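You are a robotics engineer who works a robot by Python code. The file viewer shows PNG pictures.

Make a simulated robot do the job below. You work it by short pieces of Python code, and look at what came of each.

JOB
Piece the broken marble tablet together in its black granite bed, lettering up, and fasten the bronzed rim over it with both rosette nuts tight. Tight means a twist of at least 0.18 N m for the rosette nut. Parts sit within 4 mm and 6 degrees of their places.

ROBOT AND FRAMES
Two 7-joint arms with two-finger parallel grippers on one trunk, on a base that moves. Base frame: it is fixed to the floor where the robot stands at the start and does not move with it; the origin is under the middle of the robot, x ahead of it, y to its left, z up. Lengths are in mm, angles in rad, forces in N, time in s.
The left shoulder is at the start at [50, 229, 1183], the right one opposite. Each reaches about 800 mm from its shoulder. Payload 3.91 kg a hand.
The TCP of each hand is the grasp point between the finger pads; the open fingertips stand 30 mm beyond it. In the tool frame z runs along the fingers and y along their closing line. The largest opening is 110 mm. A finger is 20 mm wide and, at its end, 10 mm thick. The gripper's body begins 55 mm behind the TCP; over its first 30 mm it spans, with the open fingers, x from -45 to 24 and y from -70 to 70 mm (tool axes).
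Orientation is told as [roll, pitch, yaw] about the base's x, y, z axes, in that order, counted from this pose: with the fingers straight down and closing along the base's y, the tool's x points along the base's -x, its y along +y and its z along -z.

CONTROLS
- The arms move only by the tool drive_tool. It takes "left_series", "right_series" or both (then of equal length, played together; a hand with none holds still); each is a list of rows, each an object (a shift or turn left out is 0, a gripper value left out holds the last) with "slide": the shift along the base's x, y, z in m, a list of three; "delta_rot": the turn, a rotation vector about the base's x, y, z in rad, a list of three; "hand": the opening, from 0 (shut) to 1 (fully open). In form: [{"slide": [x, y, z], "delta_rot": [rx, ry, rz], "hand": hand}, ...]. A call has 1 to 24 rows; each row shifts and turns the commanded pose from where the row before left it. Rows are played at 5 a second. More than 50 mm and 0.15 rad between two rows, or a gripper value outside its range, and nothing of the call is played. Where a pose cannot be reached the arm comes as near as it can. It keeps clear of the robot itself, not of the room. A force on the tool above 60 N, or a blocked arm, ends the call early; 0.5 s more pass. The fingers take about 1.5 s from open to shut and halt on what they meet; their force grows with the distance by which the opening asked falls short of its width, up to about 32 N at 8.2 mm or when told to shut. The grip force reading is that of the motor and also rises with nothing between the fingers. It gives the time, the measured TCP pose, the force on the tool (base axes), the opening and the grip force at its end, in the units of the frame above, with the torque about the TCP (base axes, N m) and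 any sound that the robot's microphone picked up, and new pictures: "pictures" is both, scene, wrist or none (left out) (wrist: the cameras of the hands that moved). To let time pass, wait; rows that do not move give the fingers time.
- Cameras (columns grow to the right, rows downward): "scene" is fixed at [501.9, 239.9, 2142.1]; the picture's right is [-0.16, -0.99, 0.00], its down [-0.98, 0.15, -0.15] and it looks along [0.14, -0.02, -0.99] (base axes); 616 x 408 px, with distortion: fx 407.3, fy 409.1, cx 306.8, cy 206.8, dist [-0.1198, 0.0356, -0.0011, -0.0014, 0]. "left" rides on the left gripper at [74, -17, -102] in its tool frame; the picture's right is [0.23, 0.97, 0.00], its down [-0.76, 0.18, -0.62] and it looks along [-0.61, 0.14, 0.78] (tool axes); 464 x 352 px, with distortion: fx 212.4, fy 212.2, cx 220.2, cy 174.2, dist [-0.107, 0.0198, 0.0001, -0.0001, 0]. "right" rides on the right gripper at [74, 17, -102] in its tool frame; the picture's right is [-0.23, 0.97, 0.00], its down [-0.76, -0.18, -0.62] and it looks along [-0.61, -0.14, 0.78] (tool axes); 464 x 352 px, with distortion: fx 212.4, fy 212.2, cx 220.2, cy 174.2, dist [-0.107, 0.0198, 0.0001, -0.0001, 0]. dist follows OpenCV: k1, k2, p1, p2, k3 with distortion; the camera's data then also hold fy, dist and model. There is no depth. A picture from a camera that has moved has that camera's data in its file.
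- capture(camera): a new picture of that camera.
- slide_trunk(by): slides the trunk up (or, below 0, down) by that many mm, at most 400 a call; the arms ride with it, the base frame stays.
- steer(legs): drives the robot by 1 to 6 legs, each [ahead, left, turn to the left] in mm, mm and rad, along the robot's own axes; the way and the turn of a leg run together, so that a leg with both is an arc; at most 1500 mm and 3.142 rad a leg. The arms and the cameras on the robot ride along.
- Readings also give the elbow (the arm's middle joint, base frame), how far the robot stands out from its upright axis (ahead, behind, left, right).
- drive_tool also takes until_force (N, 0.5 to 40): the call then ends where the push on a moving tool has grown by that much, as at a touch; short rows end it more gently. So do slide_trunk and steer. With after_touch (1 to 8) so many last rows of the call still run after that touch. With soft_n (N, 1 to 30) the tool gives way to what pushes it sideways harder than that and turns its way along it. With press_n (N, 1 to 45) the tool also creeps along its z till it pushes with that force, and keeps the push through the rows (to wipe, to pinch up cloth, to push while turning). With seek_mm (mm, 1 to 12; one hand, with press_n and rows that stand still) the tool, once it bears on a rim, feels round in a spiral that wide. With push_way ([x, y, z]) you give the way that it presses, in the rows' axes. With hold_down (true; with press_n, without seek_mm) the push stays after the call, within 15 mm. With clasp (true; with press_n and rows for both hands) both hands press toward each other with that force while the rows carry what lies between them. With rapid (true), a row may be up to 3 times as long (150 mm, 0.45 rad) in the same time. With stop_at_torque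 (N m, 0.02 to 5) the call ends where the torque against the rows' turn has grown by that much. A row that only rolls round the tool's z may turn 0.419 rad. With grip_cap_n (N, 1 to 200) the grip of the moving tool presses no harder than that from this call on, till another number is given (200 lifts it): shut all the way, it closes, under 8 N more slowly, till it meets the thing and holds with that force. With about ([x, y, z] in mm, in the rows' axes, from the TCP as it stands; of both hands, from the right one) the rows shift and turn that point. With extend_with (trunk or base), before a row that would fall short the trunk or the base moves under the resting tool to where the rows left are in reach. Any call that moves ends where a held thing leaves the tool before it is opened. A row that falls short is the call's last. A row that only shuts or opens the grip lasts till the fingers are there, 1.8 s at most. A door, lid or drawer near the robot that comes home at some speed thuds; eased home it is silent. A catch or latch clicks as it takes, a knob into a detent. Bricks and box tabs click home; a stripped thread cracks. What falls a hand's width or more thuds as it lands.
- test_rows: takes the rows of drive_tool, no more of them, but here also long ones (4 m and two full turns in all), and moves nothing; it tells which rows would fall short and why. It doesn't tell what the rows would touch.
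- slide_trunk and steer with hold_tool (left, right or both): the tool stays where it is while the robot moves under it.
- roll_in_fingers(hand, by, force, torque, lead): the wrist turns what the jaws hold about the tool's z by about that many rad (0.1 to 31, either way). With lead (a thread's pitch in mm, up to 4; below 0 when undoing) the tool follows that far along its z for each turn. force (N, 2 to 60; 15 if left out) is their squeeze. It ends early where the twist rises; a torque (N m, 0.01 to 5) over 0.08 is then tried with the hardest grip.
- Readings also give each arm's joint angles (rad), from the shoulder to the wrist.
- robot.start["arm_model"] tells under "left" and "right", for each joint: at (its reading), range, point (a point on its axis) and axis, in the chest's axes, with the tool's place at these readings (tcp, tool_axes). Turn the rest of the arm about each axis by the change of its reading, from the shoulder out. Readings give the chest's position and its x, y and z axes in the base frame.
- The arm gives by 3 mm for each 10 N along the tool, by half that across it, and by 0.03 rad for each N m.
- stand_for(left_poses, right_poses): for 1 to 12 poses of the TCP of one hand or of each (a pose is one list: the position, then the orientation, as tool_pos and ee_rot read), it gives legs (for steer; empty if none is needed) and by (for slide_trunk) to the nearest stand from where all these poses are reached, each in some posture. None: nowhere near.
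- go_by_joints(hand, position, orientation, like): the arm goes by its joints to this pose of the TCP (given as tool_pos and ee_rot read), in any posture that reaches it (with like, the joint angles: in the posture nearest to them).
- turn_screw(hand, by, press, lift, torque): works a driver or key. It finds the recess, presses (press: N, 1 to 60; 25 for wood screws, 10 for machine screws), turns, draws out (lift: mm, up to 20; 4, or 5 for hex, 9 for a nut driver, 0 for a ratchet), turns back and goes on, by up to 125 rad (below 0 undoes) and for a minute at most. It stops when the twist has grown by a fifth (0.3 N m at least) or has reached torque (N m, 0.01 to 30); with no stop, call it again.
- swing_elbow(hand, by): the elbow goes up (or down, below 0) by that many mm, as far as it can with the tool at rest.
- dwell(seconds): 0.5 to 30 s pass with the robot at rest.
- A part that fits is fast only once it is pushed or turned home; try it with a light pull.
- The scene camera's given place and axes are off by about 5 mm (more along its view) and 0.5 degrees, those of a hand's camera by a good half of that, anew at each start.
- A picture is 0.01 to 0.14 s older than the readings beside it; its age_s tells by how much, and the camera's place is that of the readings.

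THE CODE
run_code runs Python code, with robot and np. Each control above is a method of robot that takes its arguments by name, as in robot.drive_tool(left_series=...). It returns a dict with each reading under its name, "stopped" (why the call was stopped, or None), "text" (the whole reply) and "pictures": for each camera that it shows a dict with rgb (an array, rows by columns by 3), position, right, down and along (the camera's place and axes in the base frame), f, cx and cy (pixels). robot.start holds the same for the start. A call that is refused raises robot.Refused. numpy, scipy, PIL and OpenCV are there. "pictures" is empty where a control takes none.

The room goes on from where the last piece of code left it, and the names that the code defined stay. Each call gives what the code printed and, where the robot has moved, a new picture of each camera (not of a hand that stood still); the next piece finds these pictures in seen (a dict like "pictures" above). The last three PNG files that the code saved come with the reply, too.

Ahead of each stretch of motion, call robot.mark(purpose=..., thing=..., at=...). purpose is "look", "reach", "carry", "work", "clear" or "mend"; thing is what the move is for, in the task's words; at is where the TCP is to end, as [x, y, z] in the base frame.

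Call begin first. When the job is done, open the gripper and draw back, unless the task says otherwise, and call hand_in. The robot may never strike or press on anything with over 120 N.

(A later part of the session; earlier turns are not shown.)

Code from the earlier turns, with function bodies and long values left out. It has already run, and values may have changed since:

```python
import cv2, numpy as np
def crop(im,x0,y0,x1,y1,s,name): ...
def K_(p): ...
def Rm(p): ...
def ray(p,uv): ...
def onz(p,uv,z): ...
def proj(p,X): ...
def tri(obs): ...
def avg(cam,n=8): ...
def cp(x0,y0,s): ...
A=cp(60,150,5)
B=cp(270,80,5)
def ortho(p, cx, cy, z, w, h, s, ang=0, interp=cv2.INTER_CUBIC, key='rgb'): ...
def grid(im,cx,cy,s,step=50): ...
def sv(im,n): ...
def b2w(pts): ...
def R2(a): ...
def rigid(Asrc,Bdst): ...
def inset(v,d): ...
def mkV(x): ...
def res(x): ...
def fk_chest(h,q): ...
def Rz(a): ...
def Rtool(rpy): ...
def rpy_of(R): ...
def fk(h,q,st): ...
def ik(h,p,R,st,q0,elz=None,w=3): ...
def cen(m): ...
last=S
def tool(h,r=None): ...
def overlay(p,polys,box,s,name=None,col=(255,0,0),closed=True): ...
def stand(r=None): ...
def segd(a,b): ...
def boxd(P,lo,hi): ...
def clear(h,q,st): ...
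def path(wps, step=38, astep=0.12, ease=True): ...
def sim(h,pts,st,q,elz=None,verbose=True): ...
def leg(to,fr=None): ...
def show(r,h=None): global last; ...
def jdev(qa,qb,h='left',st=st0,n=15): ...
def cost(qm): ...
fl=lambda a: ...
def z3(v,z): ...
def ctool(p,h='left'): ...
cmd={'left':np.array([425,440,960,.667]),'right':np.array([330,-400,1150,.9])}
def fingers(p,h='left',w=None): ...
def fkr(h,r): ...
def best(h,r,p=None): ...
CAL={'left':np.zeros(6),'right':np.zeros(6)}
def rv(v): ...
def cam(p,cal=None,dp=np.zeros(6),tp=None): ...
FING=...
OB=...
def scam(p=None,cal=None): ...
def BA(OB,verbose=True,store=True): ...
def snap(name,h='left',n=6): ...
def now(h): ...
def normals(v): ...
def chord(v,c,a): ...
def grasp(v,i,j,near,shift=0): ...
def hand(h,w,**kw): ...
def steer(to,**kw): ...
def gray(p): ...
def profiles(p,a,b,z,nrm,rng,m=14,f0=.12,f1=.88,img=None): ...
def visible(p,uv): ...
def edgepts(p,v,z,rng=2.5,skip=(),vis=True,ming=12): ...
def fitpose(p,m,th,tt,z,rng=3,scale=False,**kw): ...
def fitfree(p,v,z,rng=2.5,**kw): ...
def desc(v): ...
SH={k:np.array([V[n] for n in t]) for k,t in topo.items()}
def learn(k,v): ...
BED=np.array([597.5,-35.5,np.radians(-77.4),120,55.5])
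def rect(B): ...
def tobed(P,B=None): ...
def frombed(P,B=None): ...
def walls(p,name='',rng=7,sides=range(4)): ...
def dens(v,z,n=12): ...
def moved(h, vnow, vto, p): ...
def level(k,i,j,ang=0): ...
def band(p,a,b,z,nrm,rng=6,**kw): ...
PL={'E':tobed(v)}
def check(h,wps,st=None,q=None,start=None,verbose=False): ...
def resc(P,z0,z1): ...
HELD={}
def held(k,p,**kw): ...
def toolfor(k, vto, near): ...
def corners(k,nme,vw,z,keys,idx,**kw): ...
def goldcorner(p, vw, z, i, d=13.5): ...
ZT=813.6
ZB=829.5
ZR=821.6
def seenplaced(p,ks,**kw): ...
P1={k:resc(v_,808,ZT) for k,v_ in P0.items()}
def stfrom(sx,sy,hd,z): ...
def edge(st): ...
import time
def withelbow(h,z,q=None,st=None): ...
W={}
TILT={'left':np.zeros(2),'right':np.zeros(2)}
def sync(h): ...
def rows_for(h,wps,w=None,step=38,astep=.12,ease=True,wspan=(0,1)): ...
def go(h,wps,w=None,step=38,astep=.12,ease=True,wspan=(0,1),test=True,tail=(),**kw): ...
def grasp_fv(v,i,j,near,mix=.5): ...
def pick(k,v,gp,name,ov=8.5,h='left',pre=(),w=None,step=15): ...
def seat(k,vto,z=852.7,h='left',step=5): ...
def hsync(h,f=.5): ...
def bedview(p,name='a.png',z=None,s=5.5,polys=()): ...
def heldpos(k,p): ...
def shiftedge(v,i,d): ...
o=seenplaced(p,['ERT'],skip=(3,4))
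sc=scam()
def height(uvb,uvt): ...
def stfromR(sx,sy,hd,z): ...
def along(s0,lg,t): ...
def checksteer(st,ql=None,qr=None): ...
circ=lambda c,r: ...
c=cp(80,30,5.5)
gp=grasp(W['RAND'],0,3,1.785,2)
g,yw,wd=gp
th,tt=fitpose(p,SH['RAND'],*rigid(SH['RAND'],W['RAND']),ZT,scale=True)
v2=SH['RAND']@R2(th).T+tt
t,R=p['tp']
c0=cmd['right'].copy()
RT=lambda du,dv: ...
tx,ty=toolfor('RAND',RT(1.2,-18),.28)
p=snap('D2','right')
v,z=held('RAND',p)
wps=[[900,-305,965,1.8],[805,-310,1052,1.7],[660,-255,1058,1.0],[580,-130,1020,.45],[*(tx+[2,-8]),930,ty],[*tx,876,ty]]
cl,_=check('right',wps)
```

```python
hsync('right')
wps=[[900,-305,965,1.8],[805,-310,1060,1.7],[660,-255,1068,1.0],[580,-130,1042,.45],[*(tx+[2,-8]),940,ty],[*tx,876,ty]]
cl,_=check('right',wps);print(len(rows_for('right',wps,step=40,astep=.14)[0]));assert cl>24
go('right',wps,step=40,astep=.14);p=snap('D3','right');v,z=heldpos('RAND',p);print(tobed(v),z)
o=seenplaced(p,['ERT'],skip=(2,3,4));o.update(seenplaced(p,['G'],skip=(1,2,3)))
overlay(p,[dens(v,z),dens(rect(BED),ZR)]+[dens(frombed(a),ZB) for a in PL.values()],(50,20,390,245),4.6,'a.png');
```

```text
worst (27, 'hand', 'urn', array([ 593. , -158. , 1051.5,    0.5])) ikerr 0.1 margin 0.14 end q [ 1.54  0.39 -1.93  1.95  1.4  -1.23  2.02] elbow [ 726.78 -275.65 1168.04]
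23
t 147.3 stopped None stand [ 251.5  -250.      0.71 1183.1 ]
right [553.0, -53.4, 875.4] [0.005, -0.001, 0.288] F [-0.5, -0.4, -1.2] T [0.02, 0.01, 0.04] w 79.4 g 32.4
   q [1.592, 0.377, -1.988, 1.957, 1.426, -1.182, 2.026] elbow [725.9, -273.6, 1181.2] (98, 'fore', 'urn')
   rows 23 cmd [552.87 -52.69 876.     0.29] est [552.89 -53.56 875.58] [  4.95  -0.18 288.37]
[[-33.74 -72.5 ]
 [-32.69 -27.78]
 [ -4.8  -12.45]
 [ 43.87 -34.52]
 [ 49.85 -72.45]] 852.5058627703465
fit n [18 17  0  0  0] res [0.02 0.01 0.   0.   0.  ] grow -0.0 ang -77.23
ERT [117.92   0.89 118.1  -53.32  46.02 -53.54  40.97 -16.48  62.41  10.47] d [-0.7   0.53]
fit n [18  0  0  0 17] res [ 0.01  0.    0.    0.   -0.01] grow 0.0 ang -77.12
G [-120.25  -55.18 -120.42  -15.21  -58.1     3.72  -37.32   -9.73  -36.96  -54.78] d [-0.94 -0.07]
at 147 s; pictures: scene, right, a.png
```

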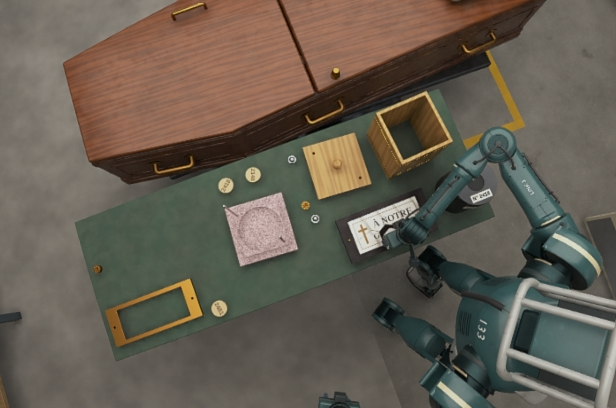

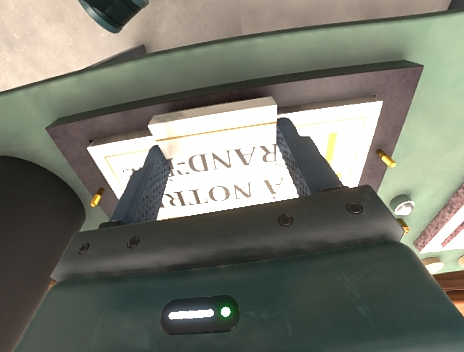

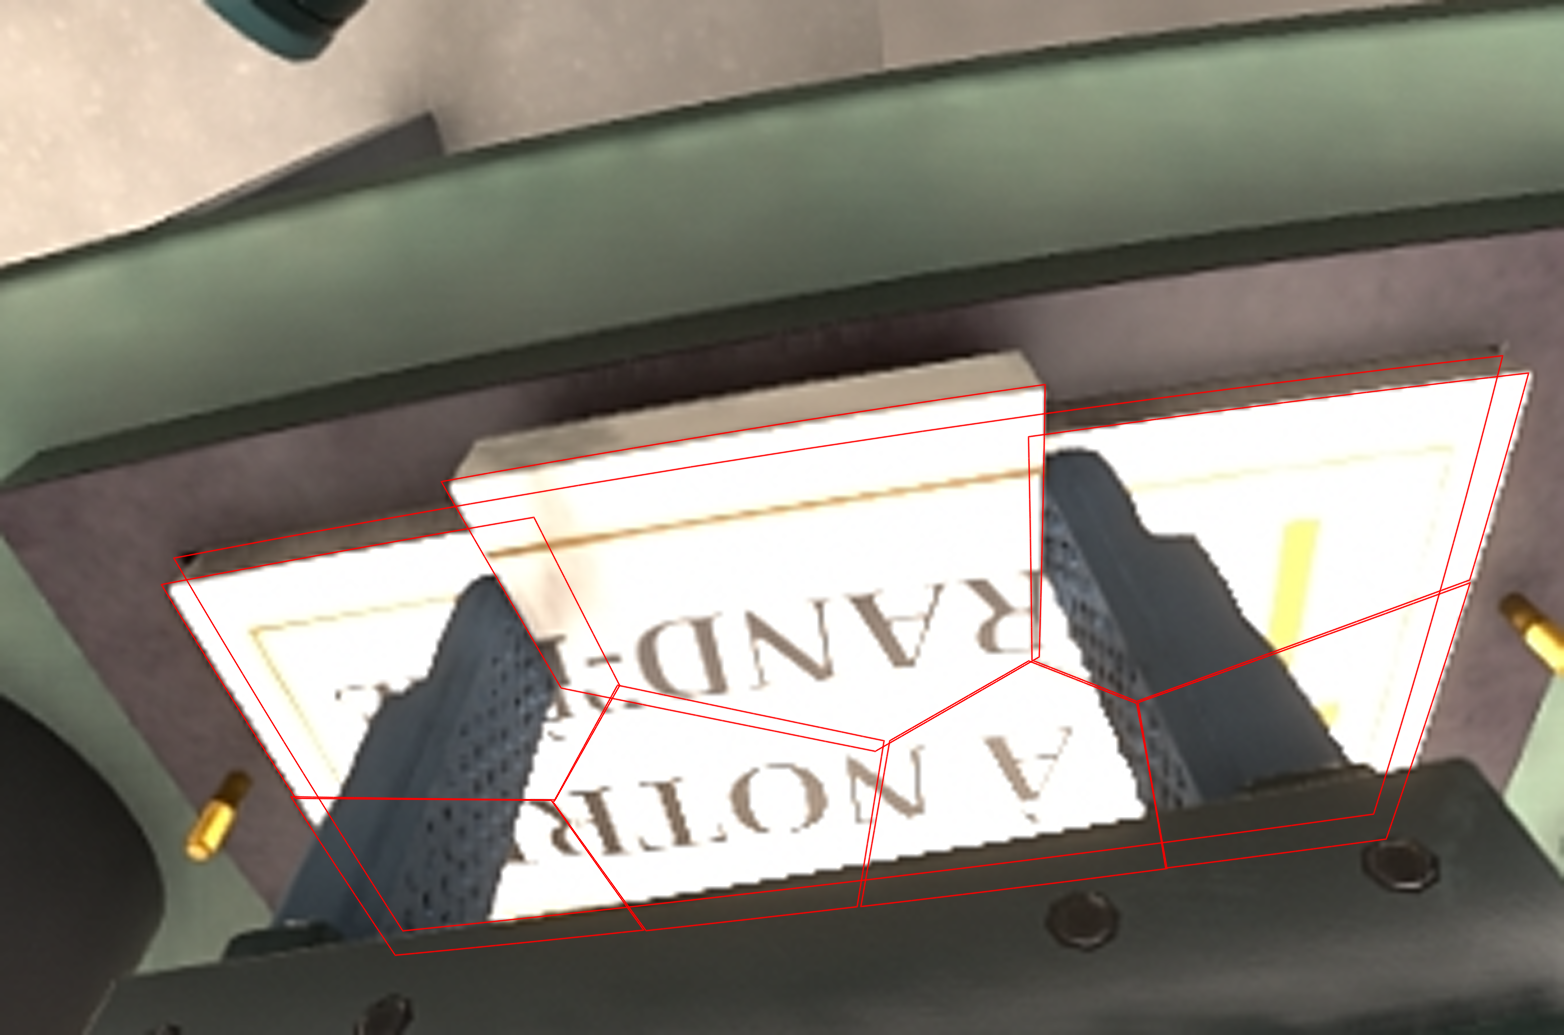

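```python
hsync('right');t0,ty=toolfor('RAND',RT(.6,-34),.28);t1,_=toolfor('RAND',RT(0,-16),.28);tx,_=toolfor('RAND',RT(-.8,.2),.28);ty+=.003
go('right',[[*(t0*.85+cmd['right'][:2]*.15),870,ty],[*t0,863.5,ty],[*t1,862.5,ty],[*tx,862.2,ty]],step=5,until_force=9)
p=snap('D4','right');v,z=heldpos('RAND',p);print(tobed(v),z)
o=seenplaced(p,['ERT'],skip=(2,3,4));o.update(seenplaced(p,['G'],skip=(1,2,3)))
overlay(p,[],(50,20,390,245),4.6,'a.png');
```

```text
t 150.5 stopped None stand [ 251.4  -250.1     0.71 1183.1 ]
right [570.1, -46.6, 862.9] [0.003, 0.001, 0.288] F [0.5, -0.8, -2.1] T [-0.03, 0.03, -0.03] w 79.4 g 32.9
   q [1.559, 0.384, -1.991, 1.883, 1.419, -1.168, 1.957] elbow [725.5, -276.5, 1168.0] (88, 'fore', 'urn')
   rows 14 cmd [570.19 -46.77 862.2    0.29] est [570.38 -45.91 862.45] [  4.22   0.24 287.46]
[[-37.4  -53.73]
 [-36.3   -9.  ]
 [ -8.4    6.3 ]
 [ 40.25 -15.81]
 [ 46.19 -53.75]] 839.3788291341361
fit n [18 18  0  0  0] res [0.01 0.   0.   0.   0.  ] grow -0.0 ang -77.37
ERT [118.59   1.68 118.63 -52.52  46.55 -52.56  41.59 -15.48  63.1   11.41] d [-0.1   1.43]
fit n [18  0  0  0 18] res [0.01 0.   0.   0.   0.03] grow 0.0 ang -77.03
G [-120.62  -54.45 -120.85  -14.48  -58.56    4.56  -37.76   -8.87  -37.32  -53.91] d [-1.35  0.74]
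at 150 s; pictures: scene, right, a.png
```

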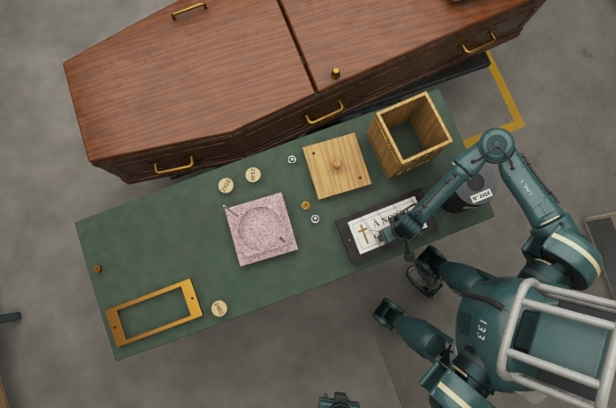

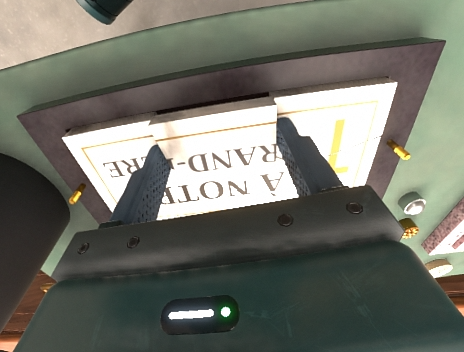

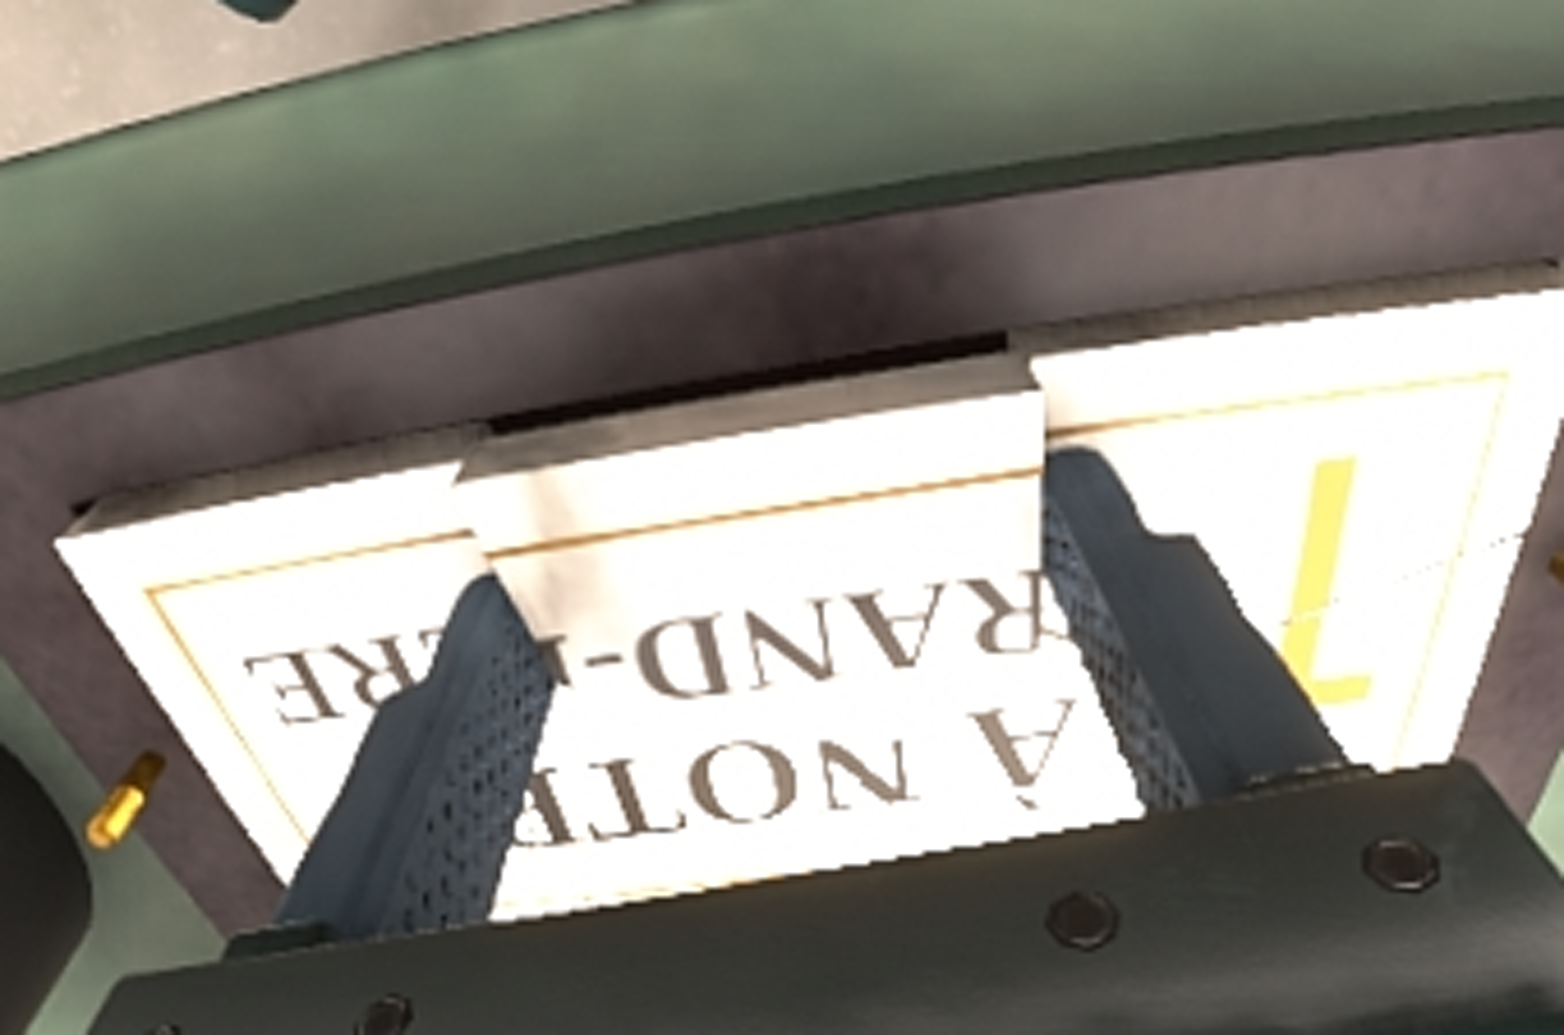

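```python
go('right',[cmd['right']+[0,0,-2.2,0]],step=1.2,ease=False)
robot.mark(purpose='clear',thing='marble tablet piece ("RAND-")',at=[575,-45,930])
hand('right',88);p=snap('D5','right');overlay(p,[],(50,20,390,245),4.6,'b.png');hsync('right')
go('right',[cmd['right']+[0,0,25,0],[578,-48,935,.3]],step=24,w=110,wspan=(.4,1));p=snap('D6','right');bedview(p)
```

```text
t 151.1 stopped None stand [ 250.4  -249.9     0.71 1183.5 ]
right [570.0, -46.5, 862.6] [0.001, -0.002, 0.288] F [-0.6, -1.1, 4.8] T [-0.11, 0.0, -0.01] w 79.4 g 31.8
   q [1.559, 0.38, -1.991, 1.881, 1.419, -1.171, 1.957] elbow [725.4, -274.2, 1172.7] (89, 'fore', 'urn')
   rows 2 cmd [570.19 -46.77 860.     0.29] est [569.72 -45.46 862.43] [  1.34  -2.02 287.79]
t 152.1 stopped None stand [ 250.6  -249.8     0.71 1183.4 ]
right [570.1, -46.5, 862.7] [0.001, -0.003, 0.288] F [0.1, -0.1, -0.2] T [0.0, 0.01, 0.01] w 88.3 g 0.2
   q [1.559, 0.38, -1.991, 1.881, 1.419, -1.173, 1.958] elbow [725.4, -274.2, 1172.7] (89, 'fore', 'urn')
t 153.6 stopped None stand [ 250.9  -251.2     0.71 1185.3 ]
right [577.7, -49.5, 934.3] [0.003, 0.004, 0.297] F [0.0, -0.3, 0.2] T [-0.02, 0.01, -0.02] w 109.9 g 0.1
   q [1.686, 0.447, -1.897, 1.958, 1.566, -1.272, 1.908] elbow [734.0, -292.9, 1210.8] (111, 'hand', 'box')
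   rows 5 cmd [578.  -48.  935.    0.3] est [577.25 -49.8  934.47] [  3.26   3.77 296.88]
at 154 s; pictures: scene, right, b.png, a.png
```

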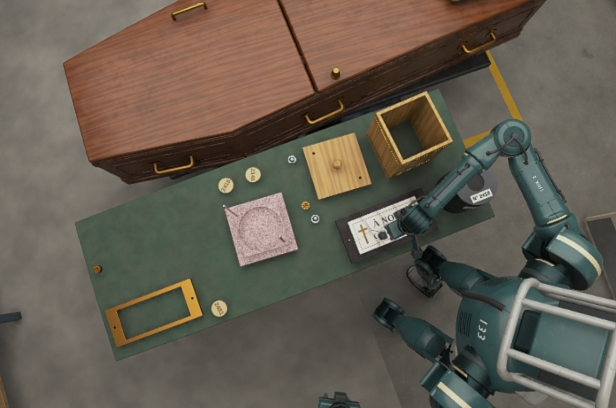

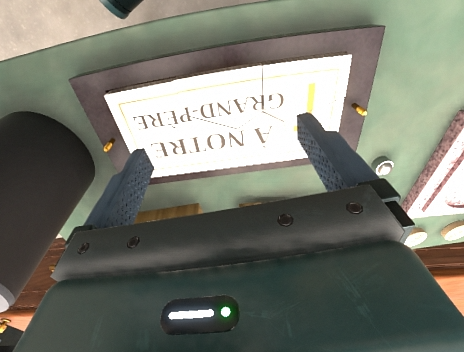

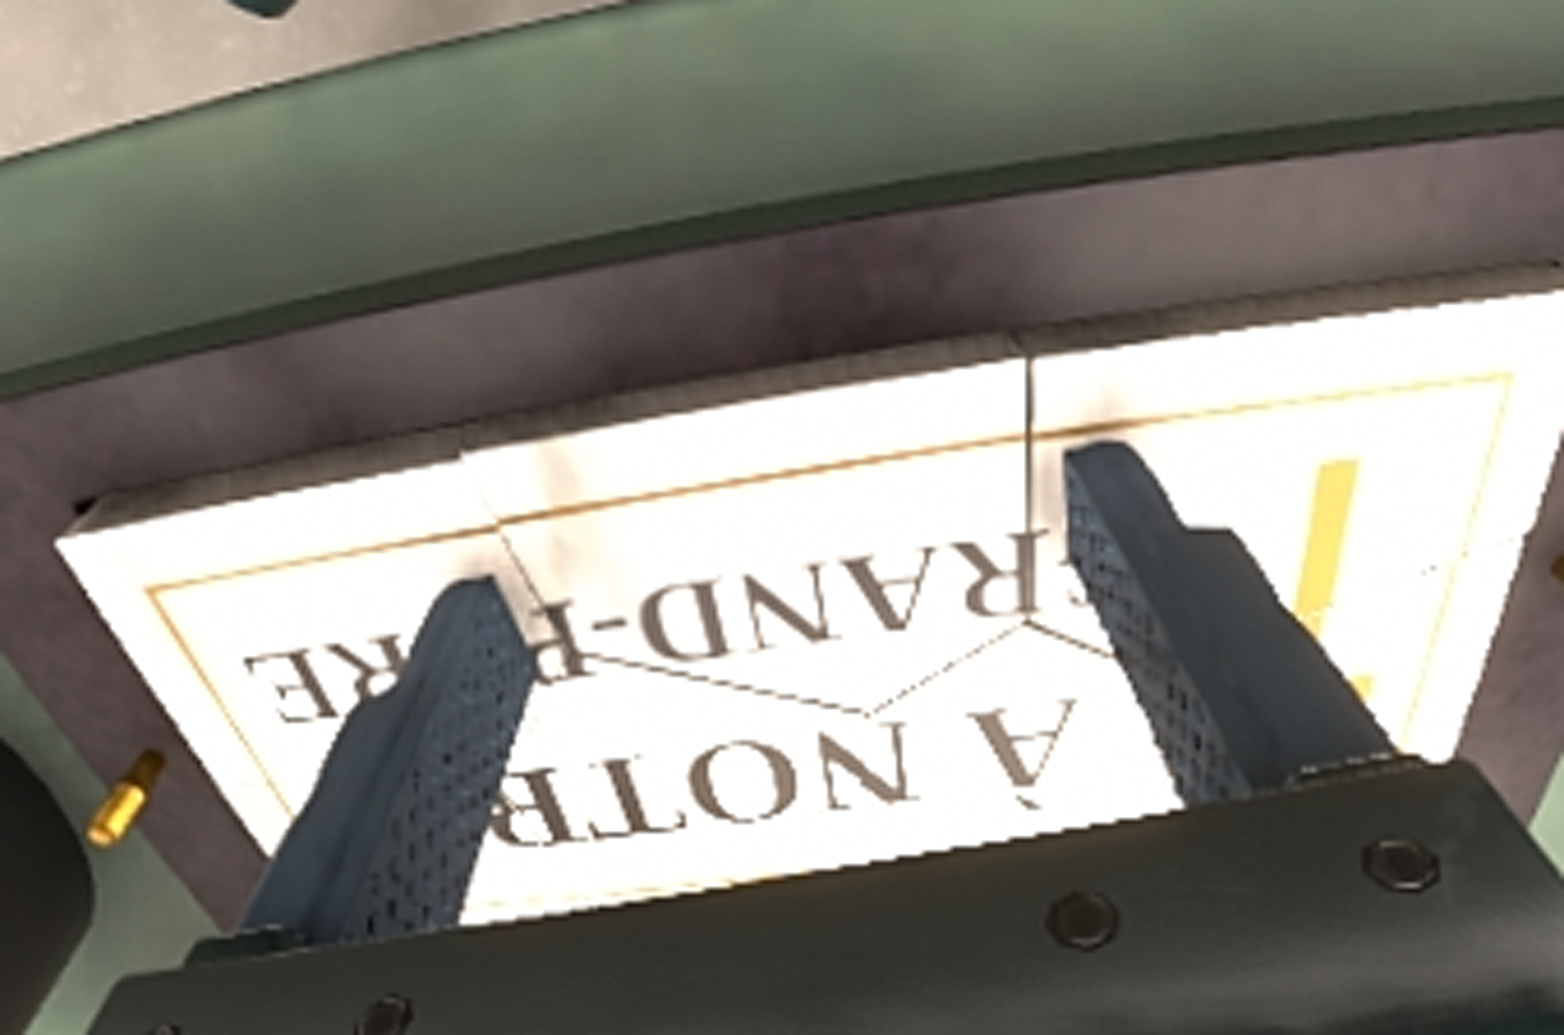

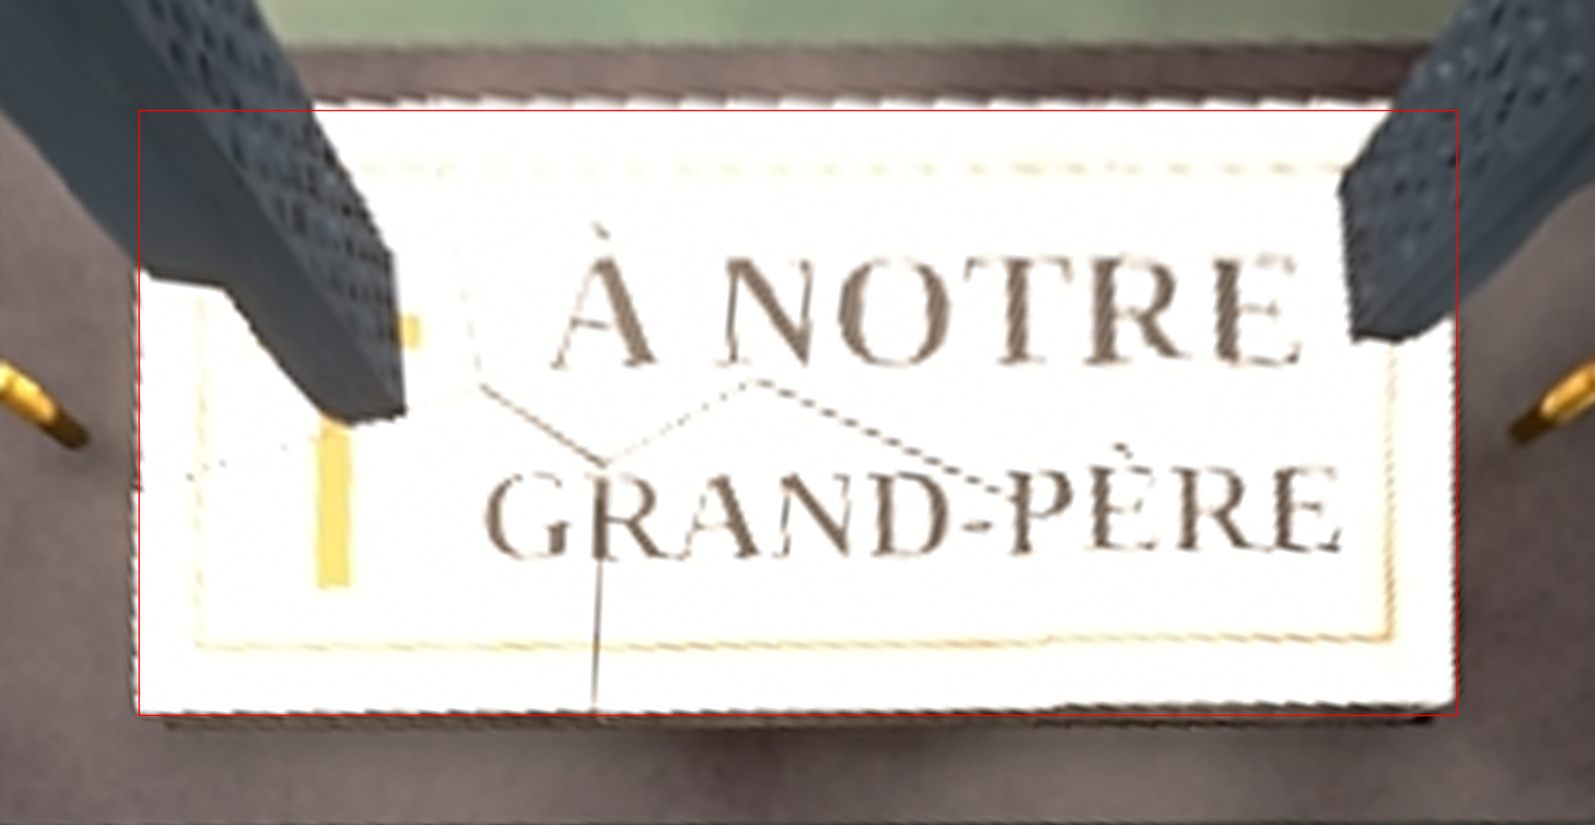

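```python
ST={'L':frombed([-136,0]),'R':frombed([136,0])}
items=[('L',n_) for n_ in ('X5','G6','P5','P6','D3','D4','D6')]+[('R',n_) for n_ in ('E12','X2','X5','P6','D3','D4','D6')]
def montage(items,pos,zs,half=16,s=7,ncol=7,name='a.png',polys=None):
    tiles=[];org=[]
    for k,n_ in items:
        p=cam(n_);c=proj(p,[*pos[k],np.mean(zs)])[0].round().astype(int);x0,y0=c-half;x0=max(0,min(x0,464-2*half));y0=max(0,y0);org.append((x0,y0))
        t=overlay(p,[] if polys is None else polys(k),(x0,y0,x0+2*half,y0+2*half),s);cv2.putText(t,k+' '+n_,(3,14),0,.5,(0,255,255),1);tiles.append(t)
    while len(tiles)%ncol:tiles.append(tiles[0]*0)
    sv(np.vstack([np.hstack(tiles[i:i+ncol]) for i in range(0,len(tiles),ncol)]),name);return org
org=montage(items,ST,(821,845),half=15,s=10,ncol=5)
```

```text
at 154 s; pictures: a.png
```

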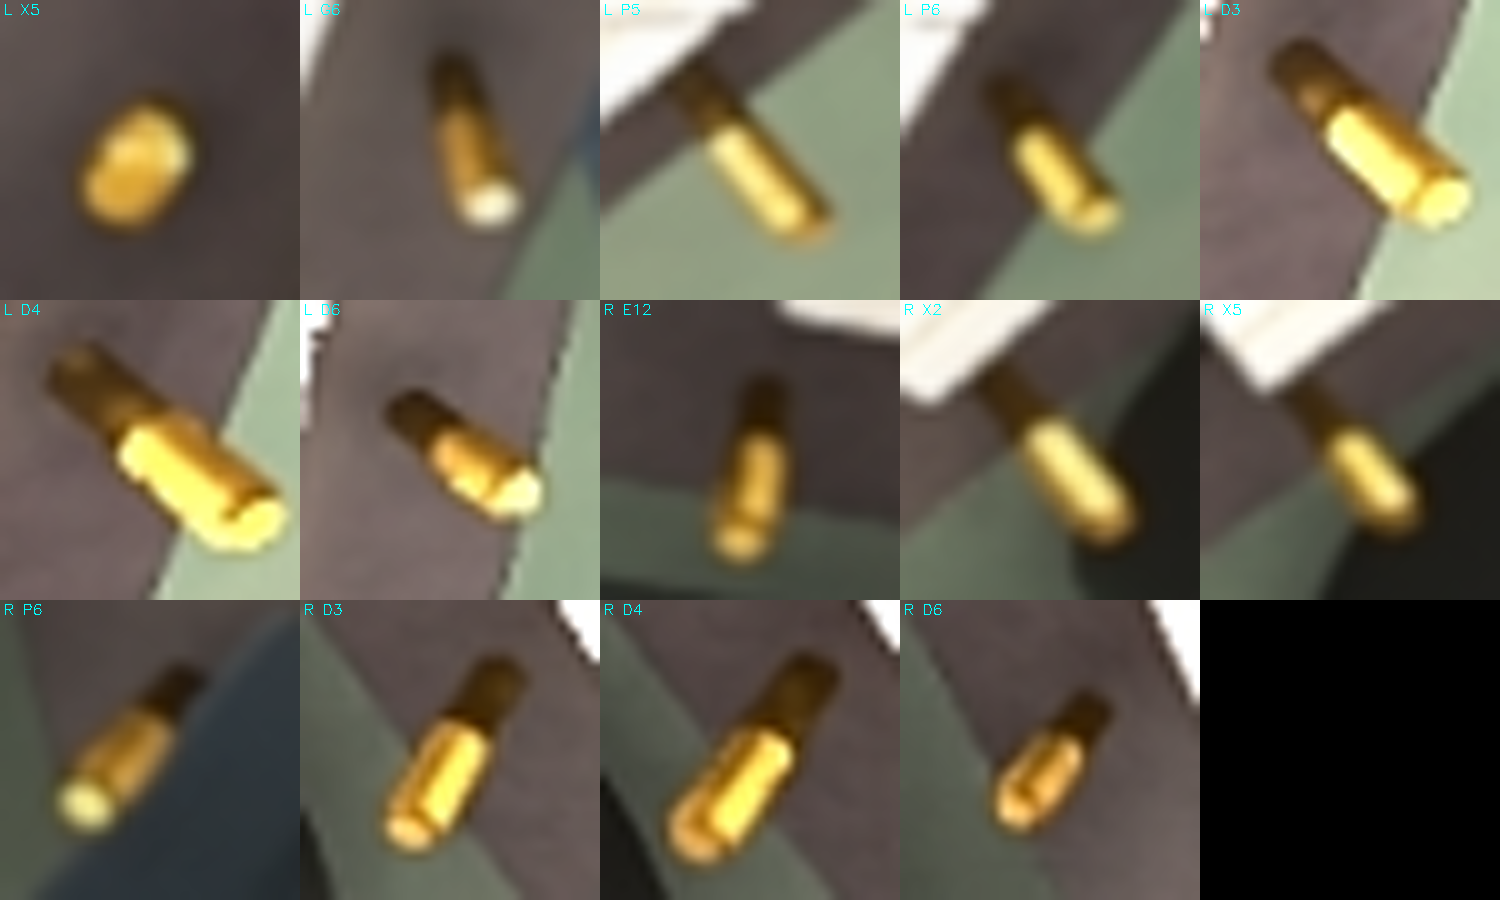

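```python
tops=[(120,190),(490,203),(812,222),(1096,215),(1443,201),(253,520),(521,493),(739,541),(1110,522),(1398,514),(86,807),(409,829),(697,840),(1017,811)]
bases=[None,(450,72),(693,90),(1005,92),(1298,64),(78,372),(412,412),(767,393),None,None,(185,685),(499,677),(810,677),(1091,711)]
for k in ('Ltop','Rtop','Lbase','Rbase'):OB[k]=[]
for i,((k,n_),o_) in enumerate(zip(items,org)):
    f=cp(*o_,10)
    OB[k+'top'].append((n_,f(tops[i][0]-300*(i%5),tops[i][1]-300*(i//5))))
    if bases[i]:OB[k+'base'].append((n_,f(bases[i][0]-300*(i%5),bases[i][1]-300*(i//5))))
c=cp(60,0,4.6);c2=cp(50,20,4.6)
OB['bedc1']+=[('G2',c(1180,443)),('G3',c(1296,476)),('G4',c(1329,512))]
OB['bedc4']=[('P3',c(335,222)),('P4',c(302,186)),('P5',c(287,188)),('D6',(68.3,77.3))]
OB['bedc1'].append(('D6',(384.8,26.3)))
OB['bedc3'].append(('X5',cp(100,0,4.6)(1547,724)))
OB['Gg']=[(n_,goldcorner(cam(n_),frombed(PL['G']),ZB,0,11.8)) for n_ in ('P6','D3','D6','G6')]
FING['right']+=[(104,1,1,c(1068,532)),(104,-1,1,c(1071,648))]
t0=time.time();old={k:v_.copy() for k,v_ in CAL.items()};X=BA(OB,verbose=False);print(time.time()-t0)
for k in ('Ltop','Lbase','Rtop','Rbase','bedc1','bedc2','bedc3','bedc4','Eg2','Gg','Xg','Eg','hole','rimc1'):print(k,X[k],tobed(X[k]))
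```

```text
D3 rms px 0.16 []
D4 rms px 0.23 []
D6 rms px 0.24 []
E1 rms px 0.13 []
E11 rms px 0.04 []
E12 rms px 0.2 []
E2 rms px 0.09 []
E3 rms px 0.11 []
E7 rms px 0.2 []
G2 rms px 0.11 []
G3 rms px 0.12 []
G4 rms px 0.14 []
G6 rms px 0.19 []
L0 rms px 0.18 []
P3 rms px 0.11 []
P4 rms px 0.06 []
P5 rms px 0.89 [('Ltop', array([0.16, 1.06])), ('Lbase', array([-0.14, -1.89]))]
P6 rms px 0.2 []
R0 rms px 0.25 []
X1 rms px 0.09 []
X2 rms px 0.08 []
X3 rms px 0.09 []
X5 rms px 0.11 []
sc rms px 0.24 []
cal [[-1.15 -1.43  1.46 -2.15 -6.92  0.21]
 [ 1.43  0.38  0.82 -7.59 -3.87 -1.27]
 [ 0.08  1.29 -2.44  2.18 -0.11  8.2 ]] 9.704828976346498 
sd [[0.35 0.29 0.38 1.56 2.26 1.2 ]
 [0.34 0.32 0.35 1.38 1.81 1.23]
 [3.65 3.6  1.99 2.62 2.77 1.38]]
5.018756151199341
Ltop [566.9   96.33 842.62] [-137.23   -0.55]
Lbase [566.04  94.75 822.9 ] [-135.87   -1.74]
Rtop [ 627.56 -171.1   842.81] [136.99   0.31]
Rbase [ 627.36 -171.08  821.28] [136.93   0.11]
bedc1 [491.63  97.18 818.56] [-154.48  -73.83]
bedc2 [635.52 129.37 817.79] [-154.51   73.62]
bedc3 [ 703.04 -170.    821.24] [152.38  74.21]
bedc4 [ 559.06 -205.34  816.93] [155.47 -74.01]
Eg2 [ 662.55 -132.9   830.17] [107.34  42.78]
Gg [531.58  58.83 830.35] [-108.34  -43.2 ]
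Xg [506.31 574.46 813.92] [-617.07   44.62]
Eg [467.47 440.78 812.48] [-495.08  -22.45]
hole [457.42 626.36 811.57] [-678.38    8.22]
rimc1 [399.25 599.51 812.44] [-664.87  -54.4 ]
at 154 s; pictures: none, as the robot has not moved
```

```python
ZR=820.3;ZB=830.2;ZT=814;ZTAB=798
ST={'L':X['Ltop'][:2].copy(),'R':X['Rtop'][:2].copy()}
sync('right');sync('left')
st=np.array([100,55,-.29,1183.]);assert checksteer(st)>45
sc=scam();hL=onz(sc,A(273,888),812)[0,:2];hR=onz(sc,A(660,741),812)[0,:2];print(hL,hR,np.linalg.norm(hL-hR))
ra=np.arctan2(*(hR-hL)[::-1]);rc=(hL+hR)/2;g=rc+R2(ra)@[0,-55];print(np.degrees(ra),g)
print(((onz(sc,[A(226,803),A(651,643),A(714,826),A(286,989),A(287,806),A(603,685),A(650,828),A(333,946)],812)[:,:2]-rc)@R2(ra)))
robot.mark(purpose='reach',thing='bronzed rim',at=[*fl(g),837])
steer(st[:3]);sync('left');sync('right')
def both(wl,wr,wL=None,wR=None,step=36,astep=.12):
    rl,pl=rows_for('left',wl,wL,step,astep);rr,pr=rows_for('right',wr,wR,step,astep);n=max(len(rl),len(rr))
    rl+=[dict(slide=[0,0,0])]*(n-len(rl));rr+=[dict(slide=[0,0,0])]*(n-len(rr))
    t=robot.test_rows(left_series=rl,right_series=rr)['text'];assert 'every row is in reach' in t,t
    r=show(robot.drive_tool(left_series=rl,right_series=rr));cmd['left']=pl[-1].copy();cmd['right']=pr[-1].copy();TILT['left']*=0;TILT['right']*=0;return r
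wl=[[*g,945,ra]];wr=[[470,-190,990,0],[515,-250,1010,.6]]
assert check('left',wl)[0]>40 and check('right',wr)[0]>28
both(wl,wr,wL=44);p=snap('R1_');pr=snap('Rr1','right')
crop(p['rgb'],60,0,400,225,4.6,'a.png')
```

```text
[ 250.9  -251.2     0.71] 274 [107. 215. 930.] (416, 'hand', 'rod') [577. -51. 935.] (111, 'hand', 'box')
[ 216.19 -223.39    0.58] 303 [132. 258. 930.] (384, 'hand', 'rod') [565. -65. 935.] (96, 'hand', 'urn')
[ 185.22 -191.48    0.46] 327 [161. 296. 930.] (350, 'hand', 'rod') [551. -78. 935.] (85, 'hand', 'urn')
[ 158.47 -155.95    0.33] 346 [196. 331. 930.] (315, 'hand', 'rod') [535. -89. 935.] (84, 'hand', 'urn')
[ 136.36 -117.37    0.21] 359 [234. 361. 930.] (280, 'hand', 'rod') [519. -98. 935.] (92, 'hand', 'urn')
[119.23 -76.32   0.08] 368 [276. 386. 930.] (243, 'hand', 'rod') [ 501. -104.  935.] (108, 'hand', 'urn')
[107.35 -33.47  -0.04] 371 [320. 406. 930.] (206, 'hand', 'rod') [ 483. -109.  935.] (130, 'hand', 'urn')
[100.91  10.54  -0.17] 368 [367. 420. 930.] (169, 'hand', 'rod') [ 464. -111.  935.] (151, 'wr', 'urn')
[100.    55.    -0.29] 360 [415. 428. 930.] (133, 'hand', 'rod') [ 445. -111.  935.] (165, 'wr', 'urn')
[396.4  896.23] [457.5  627.77] 275.32546840510827
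-77.17938034170416 [373.32 749.79]
[[-150.39   62.86]
 [ 153.24   61.3 ]
 [ 152.45  -63.29]
 [-150.63  -64.23]
 [-111.43   46.8 ]
 [ 114.38   47.01]
 [ 112.68  -49.91]
 [-111.38  -48.86]]
t 157.2 stopped None stand [  97.4    57.     -0.26 1185.3 ]
left [403.9, 437.5, 929.4] [0.003, 0.0, -1.267] F [-0.4, -0.1, 0.3] T [0.01, -0.05, 0.01] w 50.3 g 0.0
   q [1.525, 2.112, -1.81, 2.36, 1.384, -1.356, -0.737] elbow [140.5, 569.0, 1189.1] (151, 'hand', 'rod')
right [447.6, -99.7, 934.9] [0.004, 0.004, -0.68] F [0.5, -0.8, -0.9] T [0.0, 0.0, 0.0] w 109.9 g 0.1
   q [1.684, 0.447, -1.897, 1.957, 1.566, -1.272, 1.908] elbow [333.7, -365.4, 1210.8] (171, 'wr', 'urn')
base [95.7, 58.1, -0.263] cmd {'left': array([402.94, 438.06, 930.13,  -1.26]), 'right': array([447.55, -99.4 , 934.47,  -0.68])}
worst (149, 'hand', 'rod', array([403.7, 437.9, 929.7,  -1.3])) ikerr 0.1 margin 0.16 end q [ 1.58  2.12 -1.74  1.27  1.62 -1.41 -1.94] elbow [ 137.98  568.36 1180.89]
worst (17, 'hand', 'urn', array([ 515. , -250. , 1010. ,    0.6])) ikerr 0.1 margin 0.54 end q [ 1.78  0.72 -1.81  1.69  1.72 -1.46  0.08] elbow [ 270.88 -422.54 1231.6 ]
Traceback (most recent call last):
  File "code78", line 17, in <module>
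    assert check('left',wl)[0]>40 and check('right',wr)[0]>28
           ^^^^^^^^^^^^^^^^^^^^^^^^^^^^^^^^^^^^^^^^^^^^^^^^^^
AssertionError
at 157 s; pictures: scene, right, left
```

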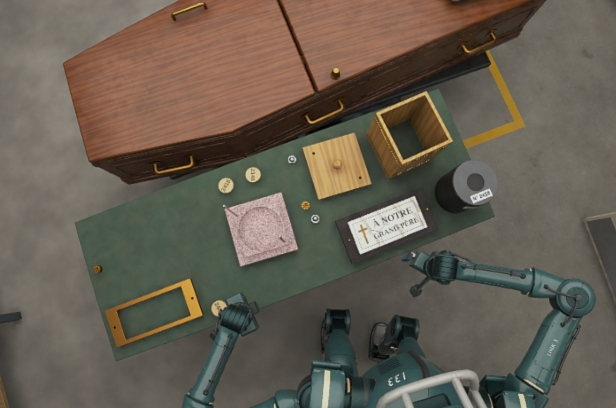

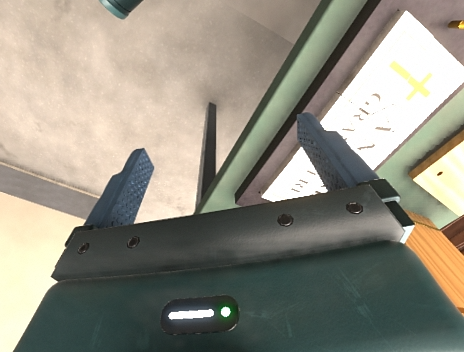

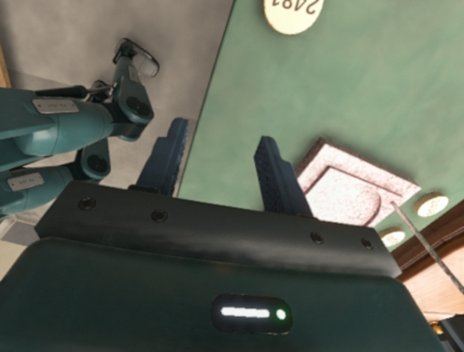

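```python
sc2=avg('scene',12);tl2=now('left');tr2=now('right')
wr=[[465,-185,990,0],[498,-240,1015,.55]]
assert check('right',wr)[0]>28
both(wl,wr,wL=44);p=snap('R1_');pr=snap('Rr1','right')
crop(p['rgb'],60,0,400,225,4.6,'a.png')
```

```text
worst (36, 'hand', 'urn', array([ 498. , -240. , 1015. ,    0.6])) ikerr 0.1 margin 0.54 end q [ 1.8   0.74 -1.81  1.77  1.72 -1.46  0.19] elbow [ 264.32 -426.64 1235.28]
t 160.2 stopped None stand [  97.8    56.4    -0.26 1184.2 ]
left [374.9, 747.9, 944.7] [0.0, 0.002, -1.345] F [0.2, -1.2, 0.5] T [-0.01, -0.01, -0.01] w 44.4 g 0.1
   q [1.548, 2.117, -1.731, 1.269, 1.637, -1.403, -1.937] elbow [139.5, 571.2, 1182.0] (350, 'up', 'rod')
right [497.6, -240.8, 1015.6] [0.0, -0.002, 0.545] F [-0.7, 0.5, 0.4] T [-0.02, 0.01, -0.02] w 109.9 g 0.1
   q [1.803, 0.74, -1.808, 1.772, 1.723, -1.457, 0.188] elbow [263.0, -424.4, 1238.0] (35, 'hand', 'urn')
at 160 s; pictures: scene, right, left, a.png
```

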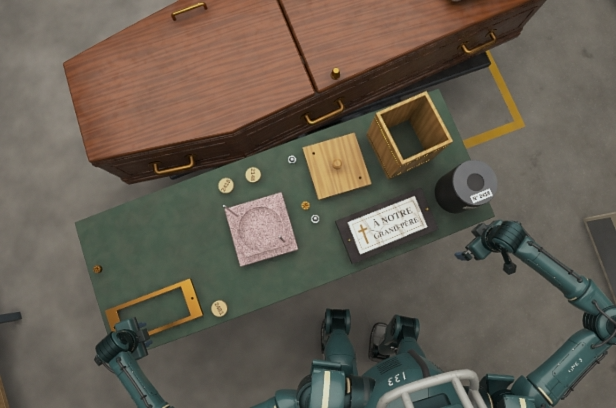

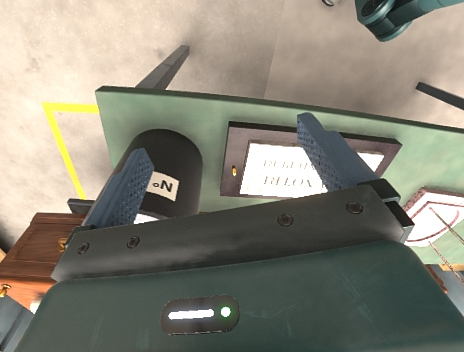

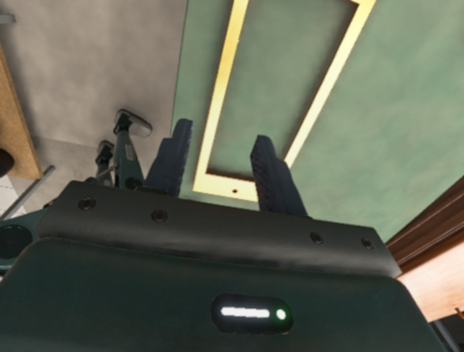

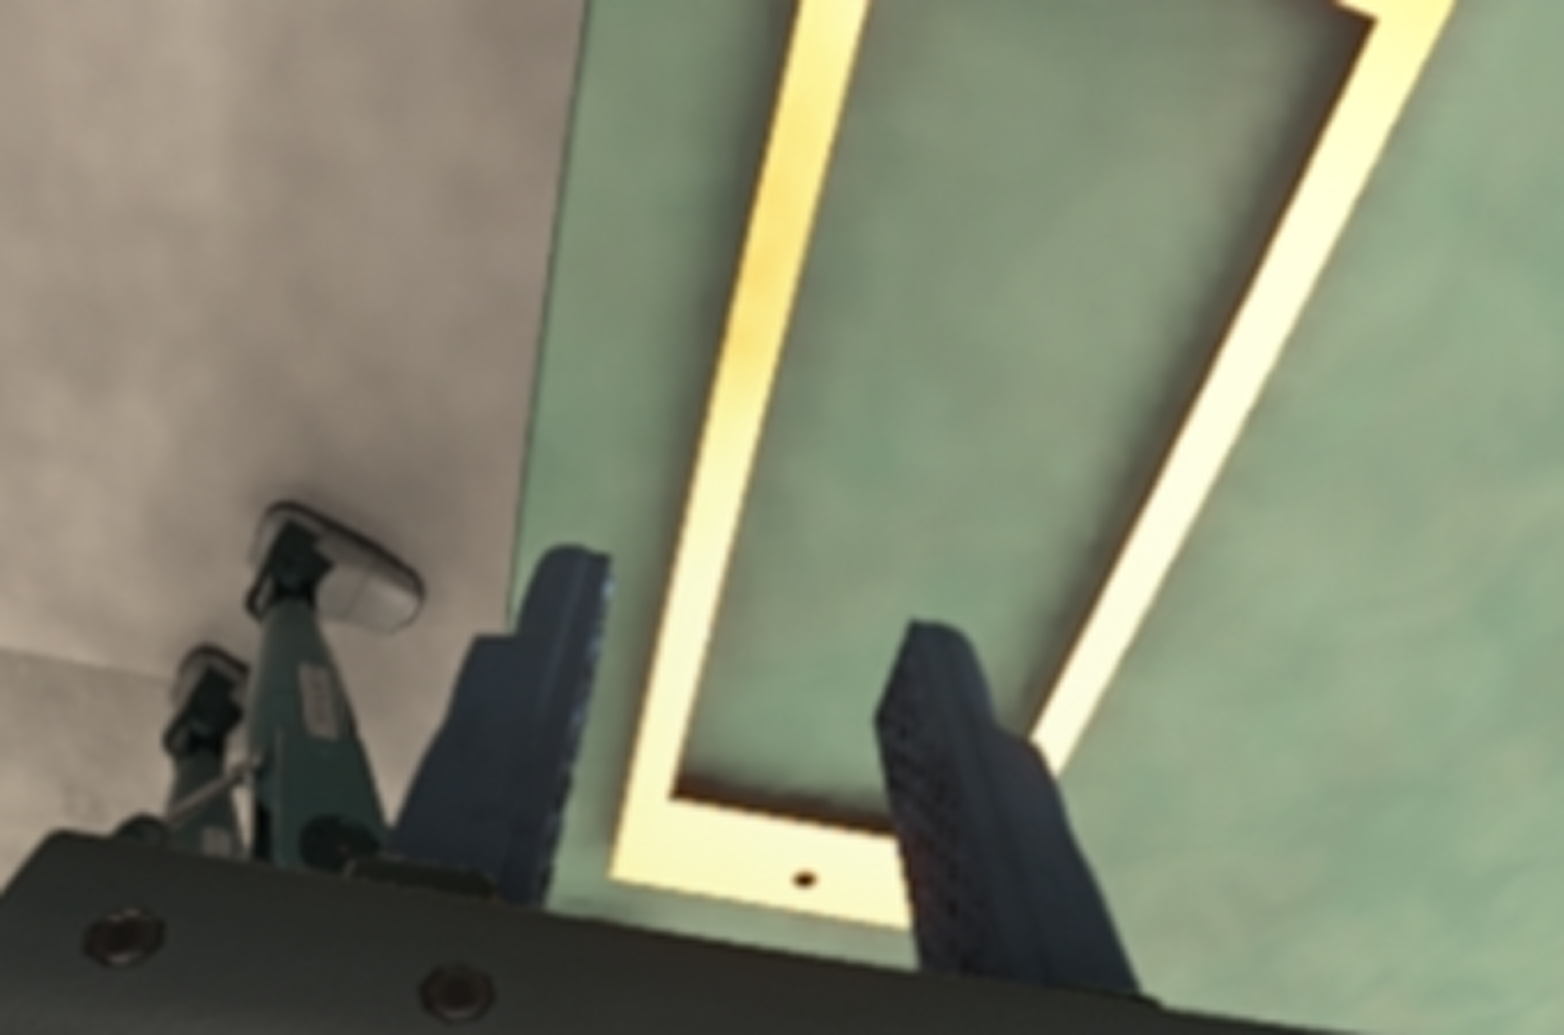

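```python
def darkspot(p,X0,r=4):
    uv=proj(p,X0)[0];g=p['rgbf'][...,0]
    for it in range(3):
        x,y=np.round(uv).astype(int);w=g[y-r:y+r+1,x-r:x+r+1];d=np.median(w)-w;d=np.maximum(d-d.max()*.3,0);j,i=np.meshgrid(np.arange(-r,r+1),np.arange(-r,r+1));d=d*(i*i+j*j<=r*r)
        uv=np.array([x+(d*j).sum()/d.sum(),y+(d*i).sum()/d.sum()])
    return uv
oR=[(cam(n_),darkspot(cam(n_),[*hR,812])) for n_ in ('L0','E1','R1_','P2')];XR=tri(oR);print(XR)
oL=[(cam(n_),darkspot(cam(n_),[*hL,812],3)) for n_ in ('P1',)]+[(scam(),darkspot(scam(),[*hL,812],2))];print(tri(oL),onz(*oL[0],XR[0][2]),onz(*oL[1],XR[0][2]),onz(scam(),darkspot(scam(),[*hR,812],2),XR[0][2]))
a=overlay(cam('P2'),[],(334,165,464,255),6);b=overlay(cam('E3'),[],(334,215,464,305),6);c_=overlay(cam('P1'),[],(334,130,464,220),6);d=overlay(cam('G_grip'),[],(0,45,130,135),6)
sv(np.vstack([np.hstack([a,b]),np.hstack([c_,d])]),'a.png')
```

```text
(array([456.58, 625.76, 812.5 ]), [0.24783286122217602, 0.14312038980047137, 0.33196539118958623, 0.4198099438107497])
(array([396.65, 895.48, 812.24]), [0.2994306762020966, 0.12169558228809076]) [[397.44 894.91 812.5 ]] [[396.67 895.77 812.5 ]] [[457.59 627.06 812.5 ]]
at 160 s; pictures: a.png
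```

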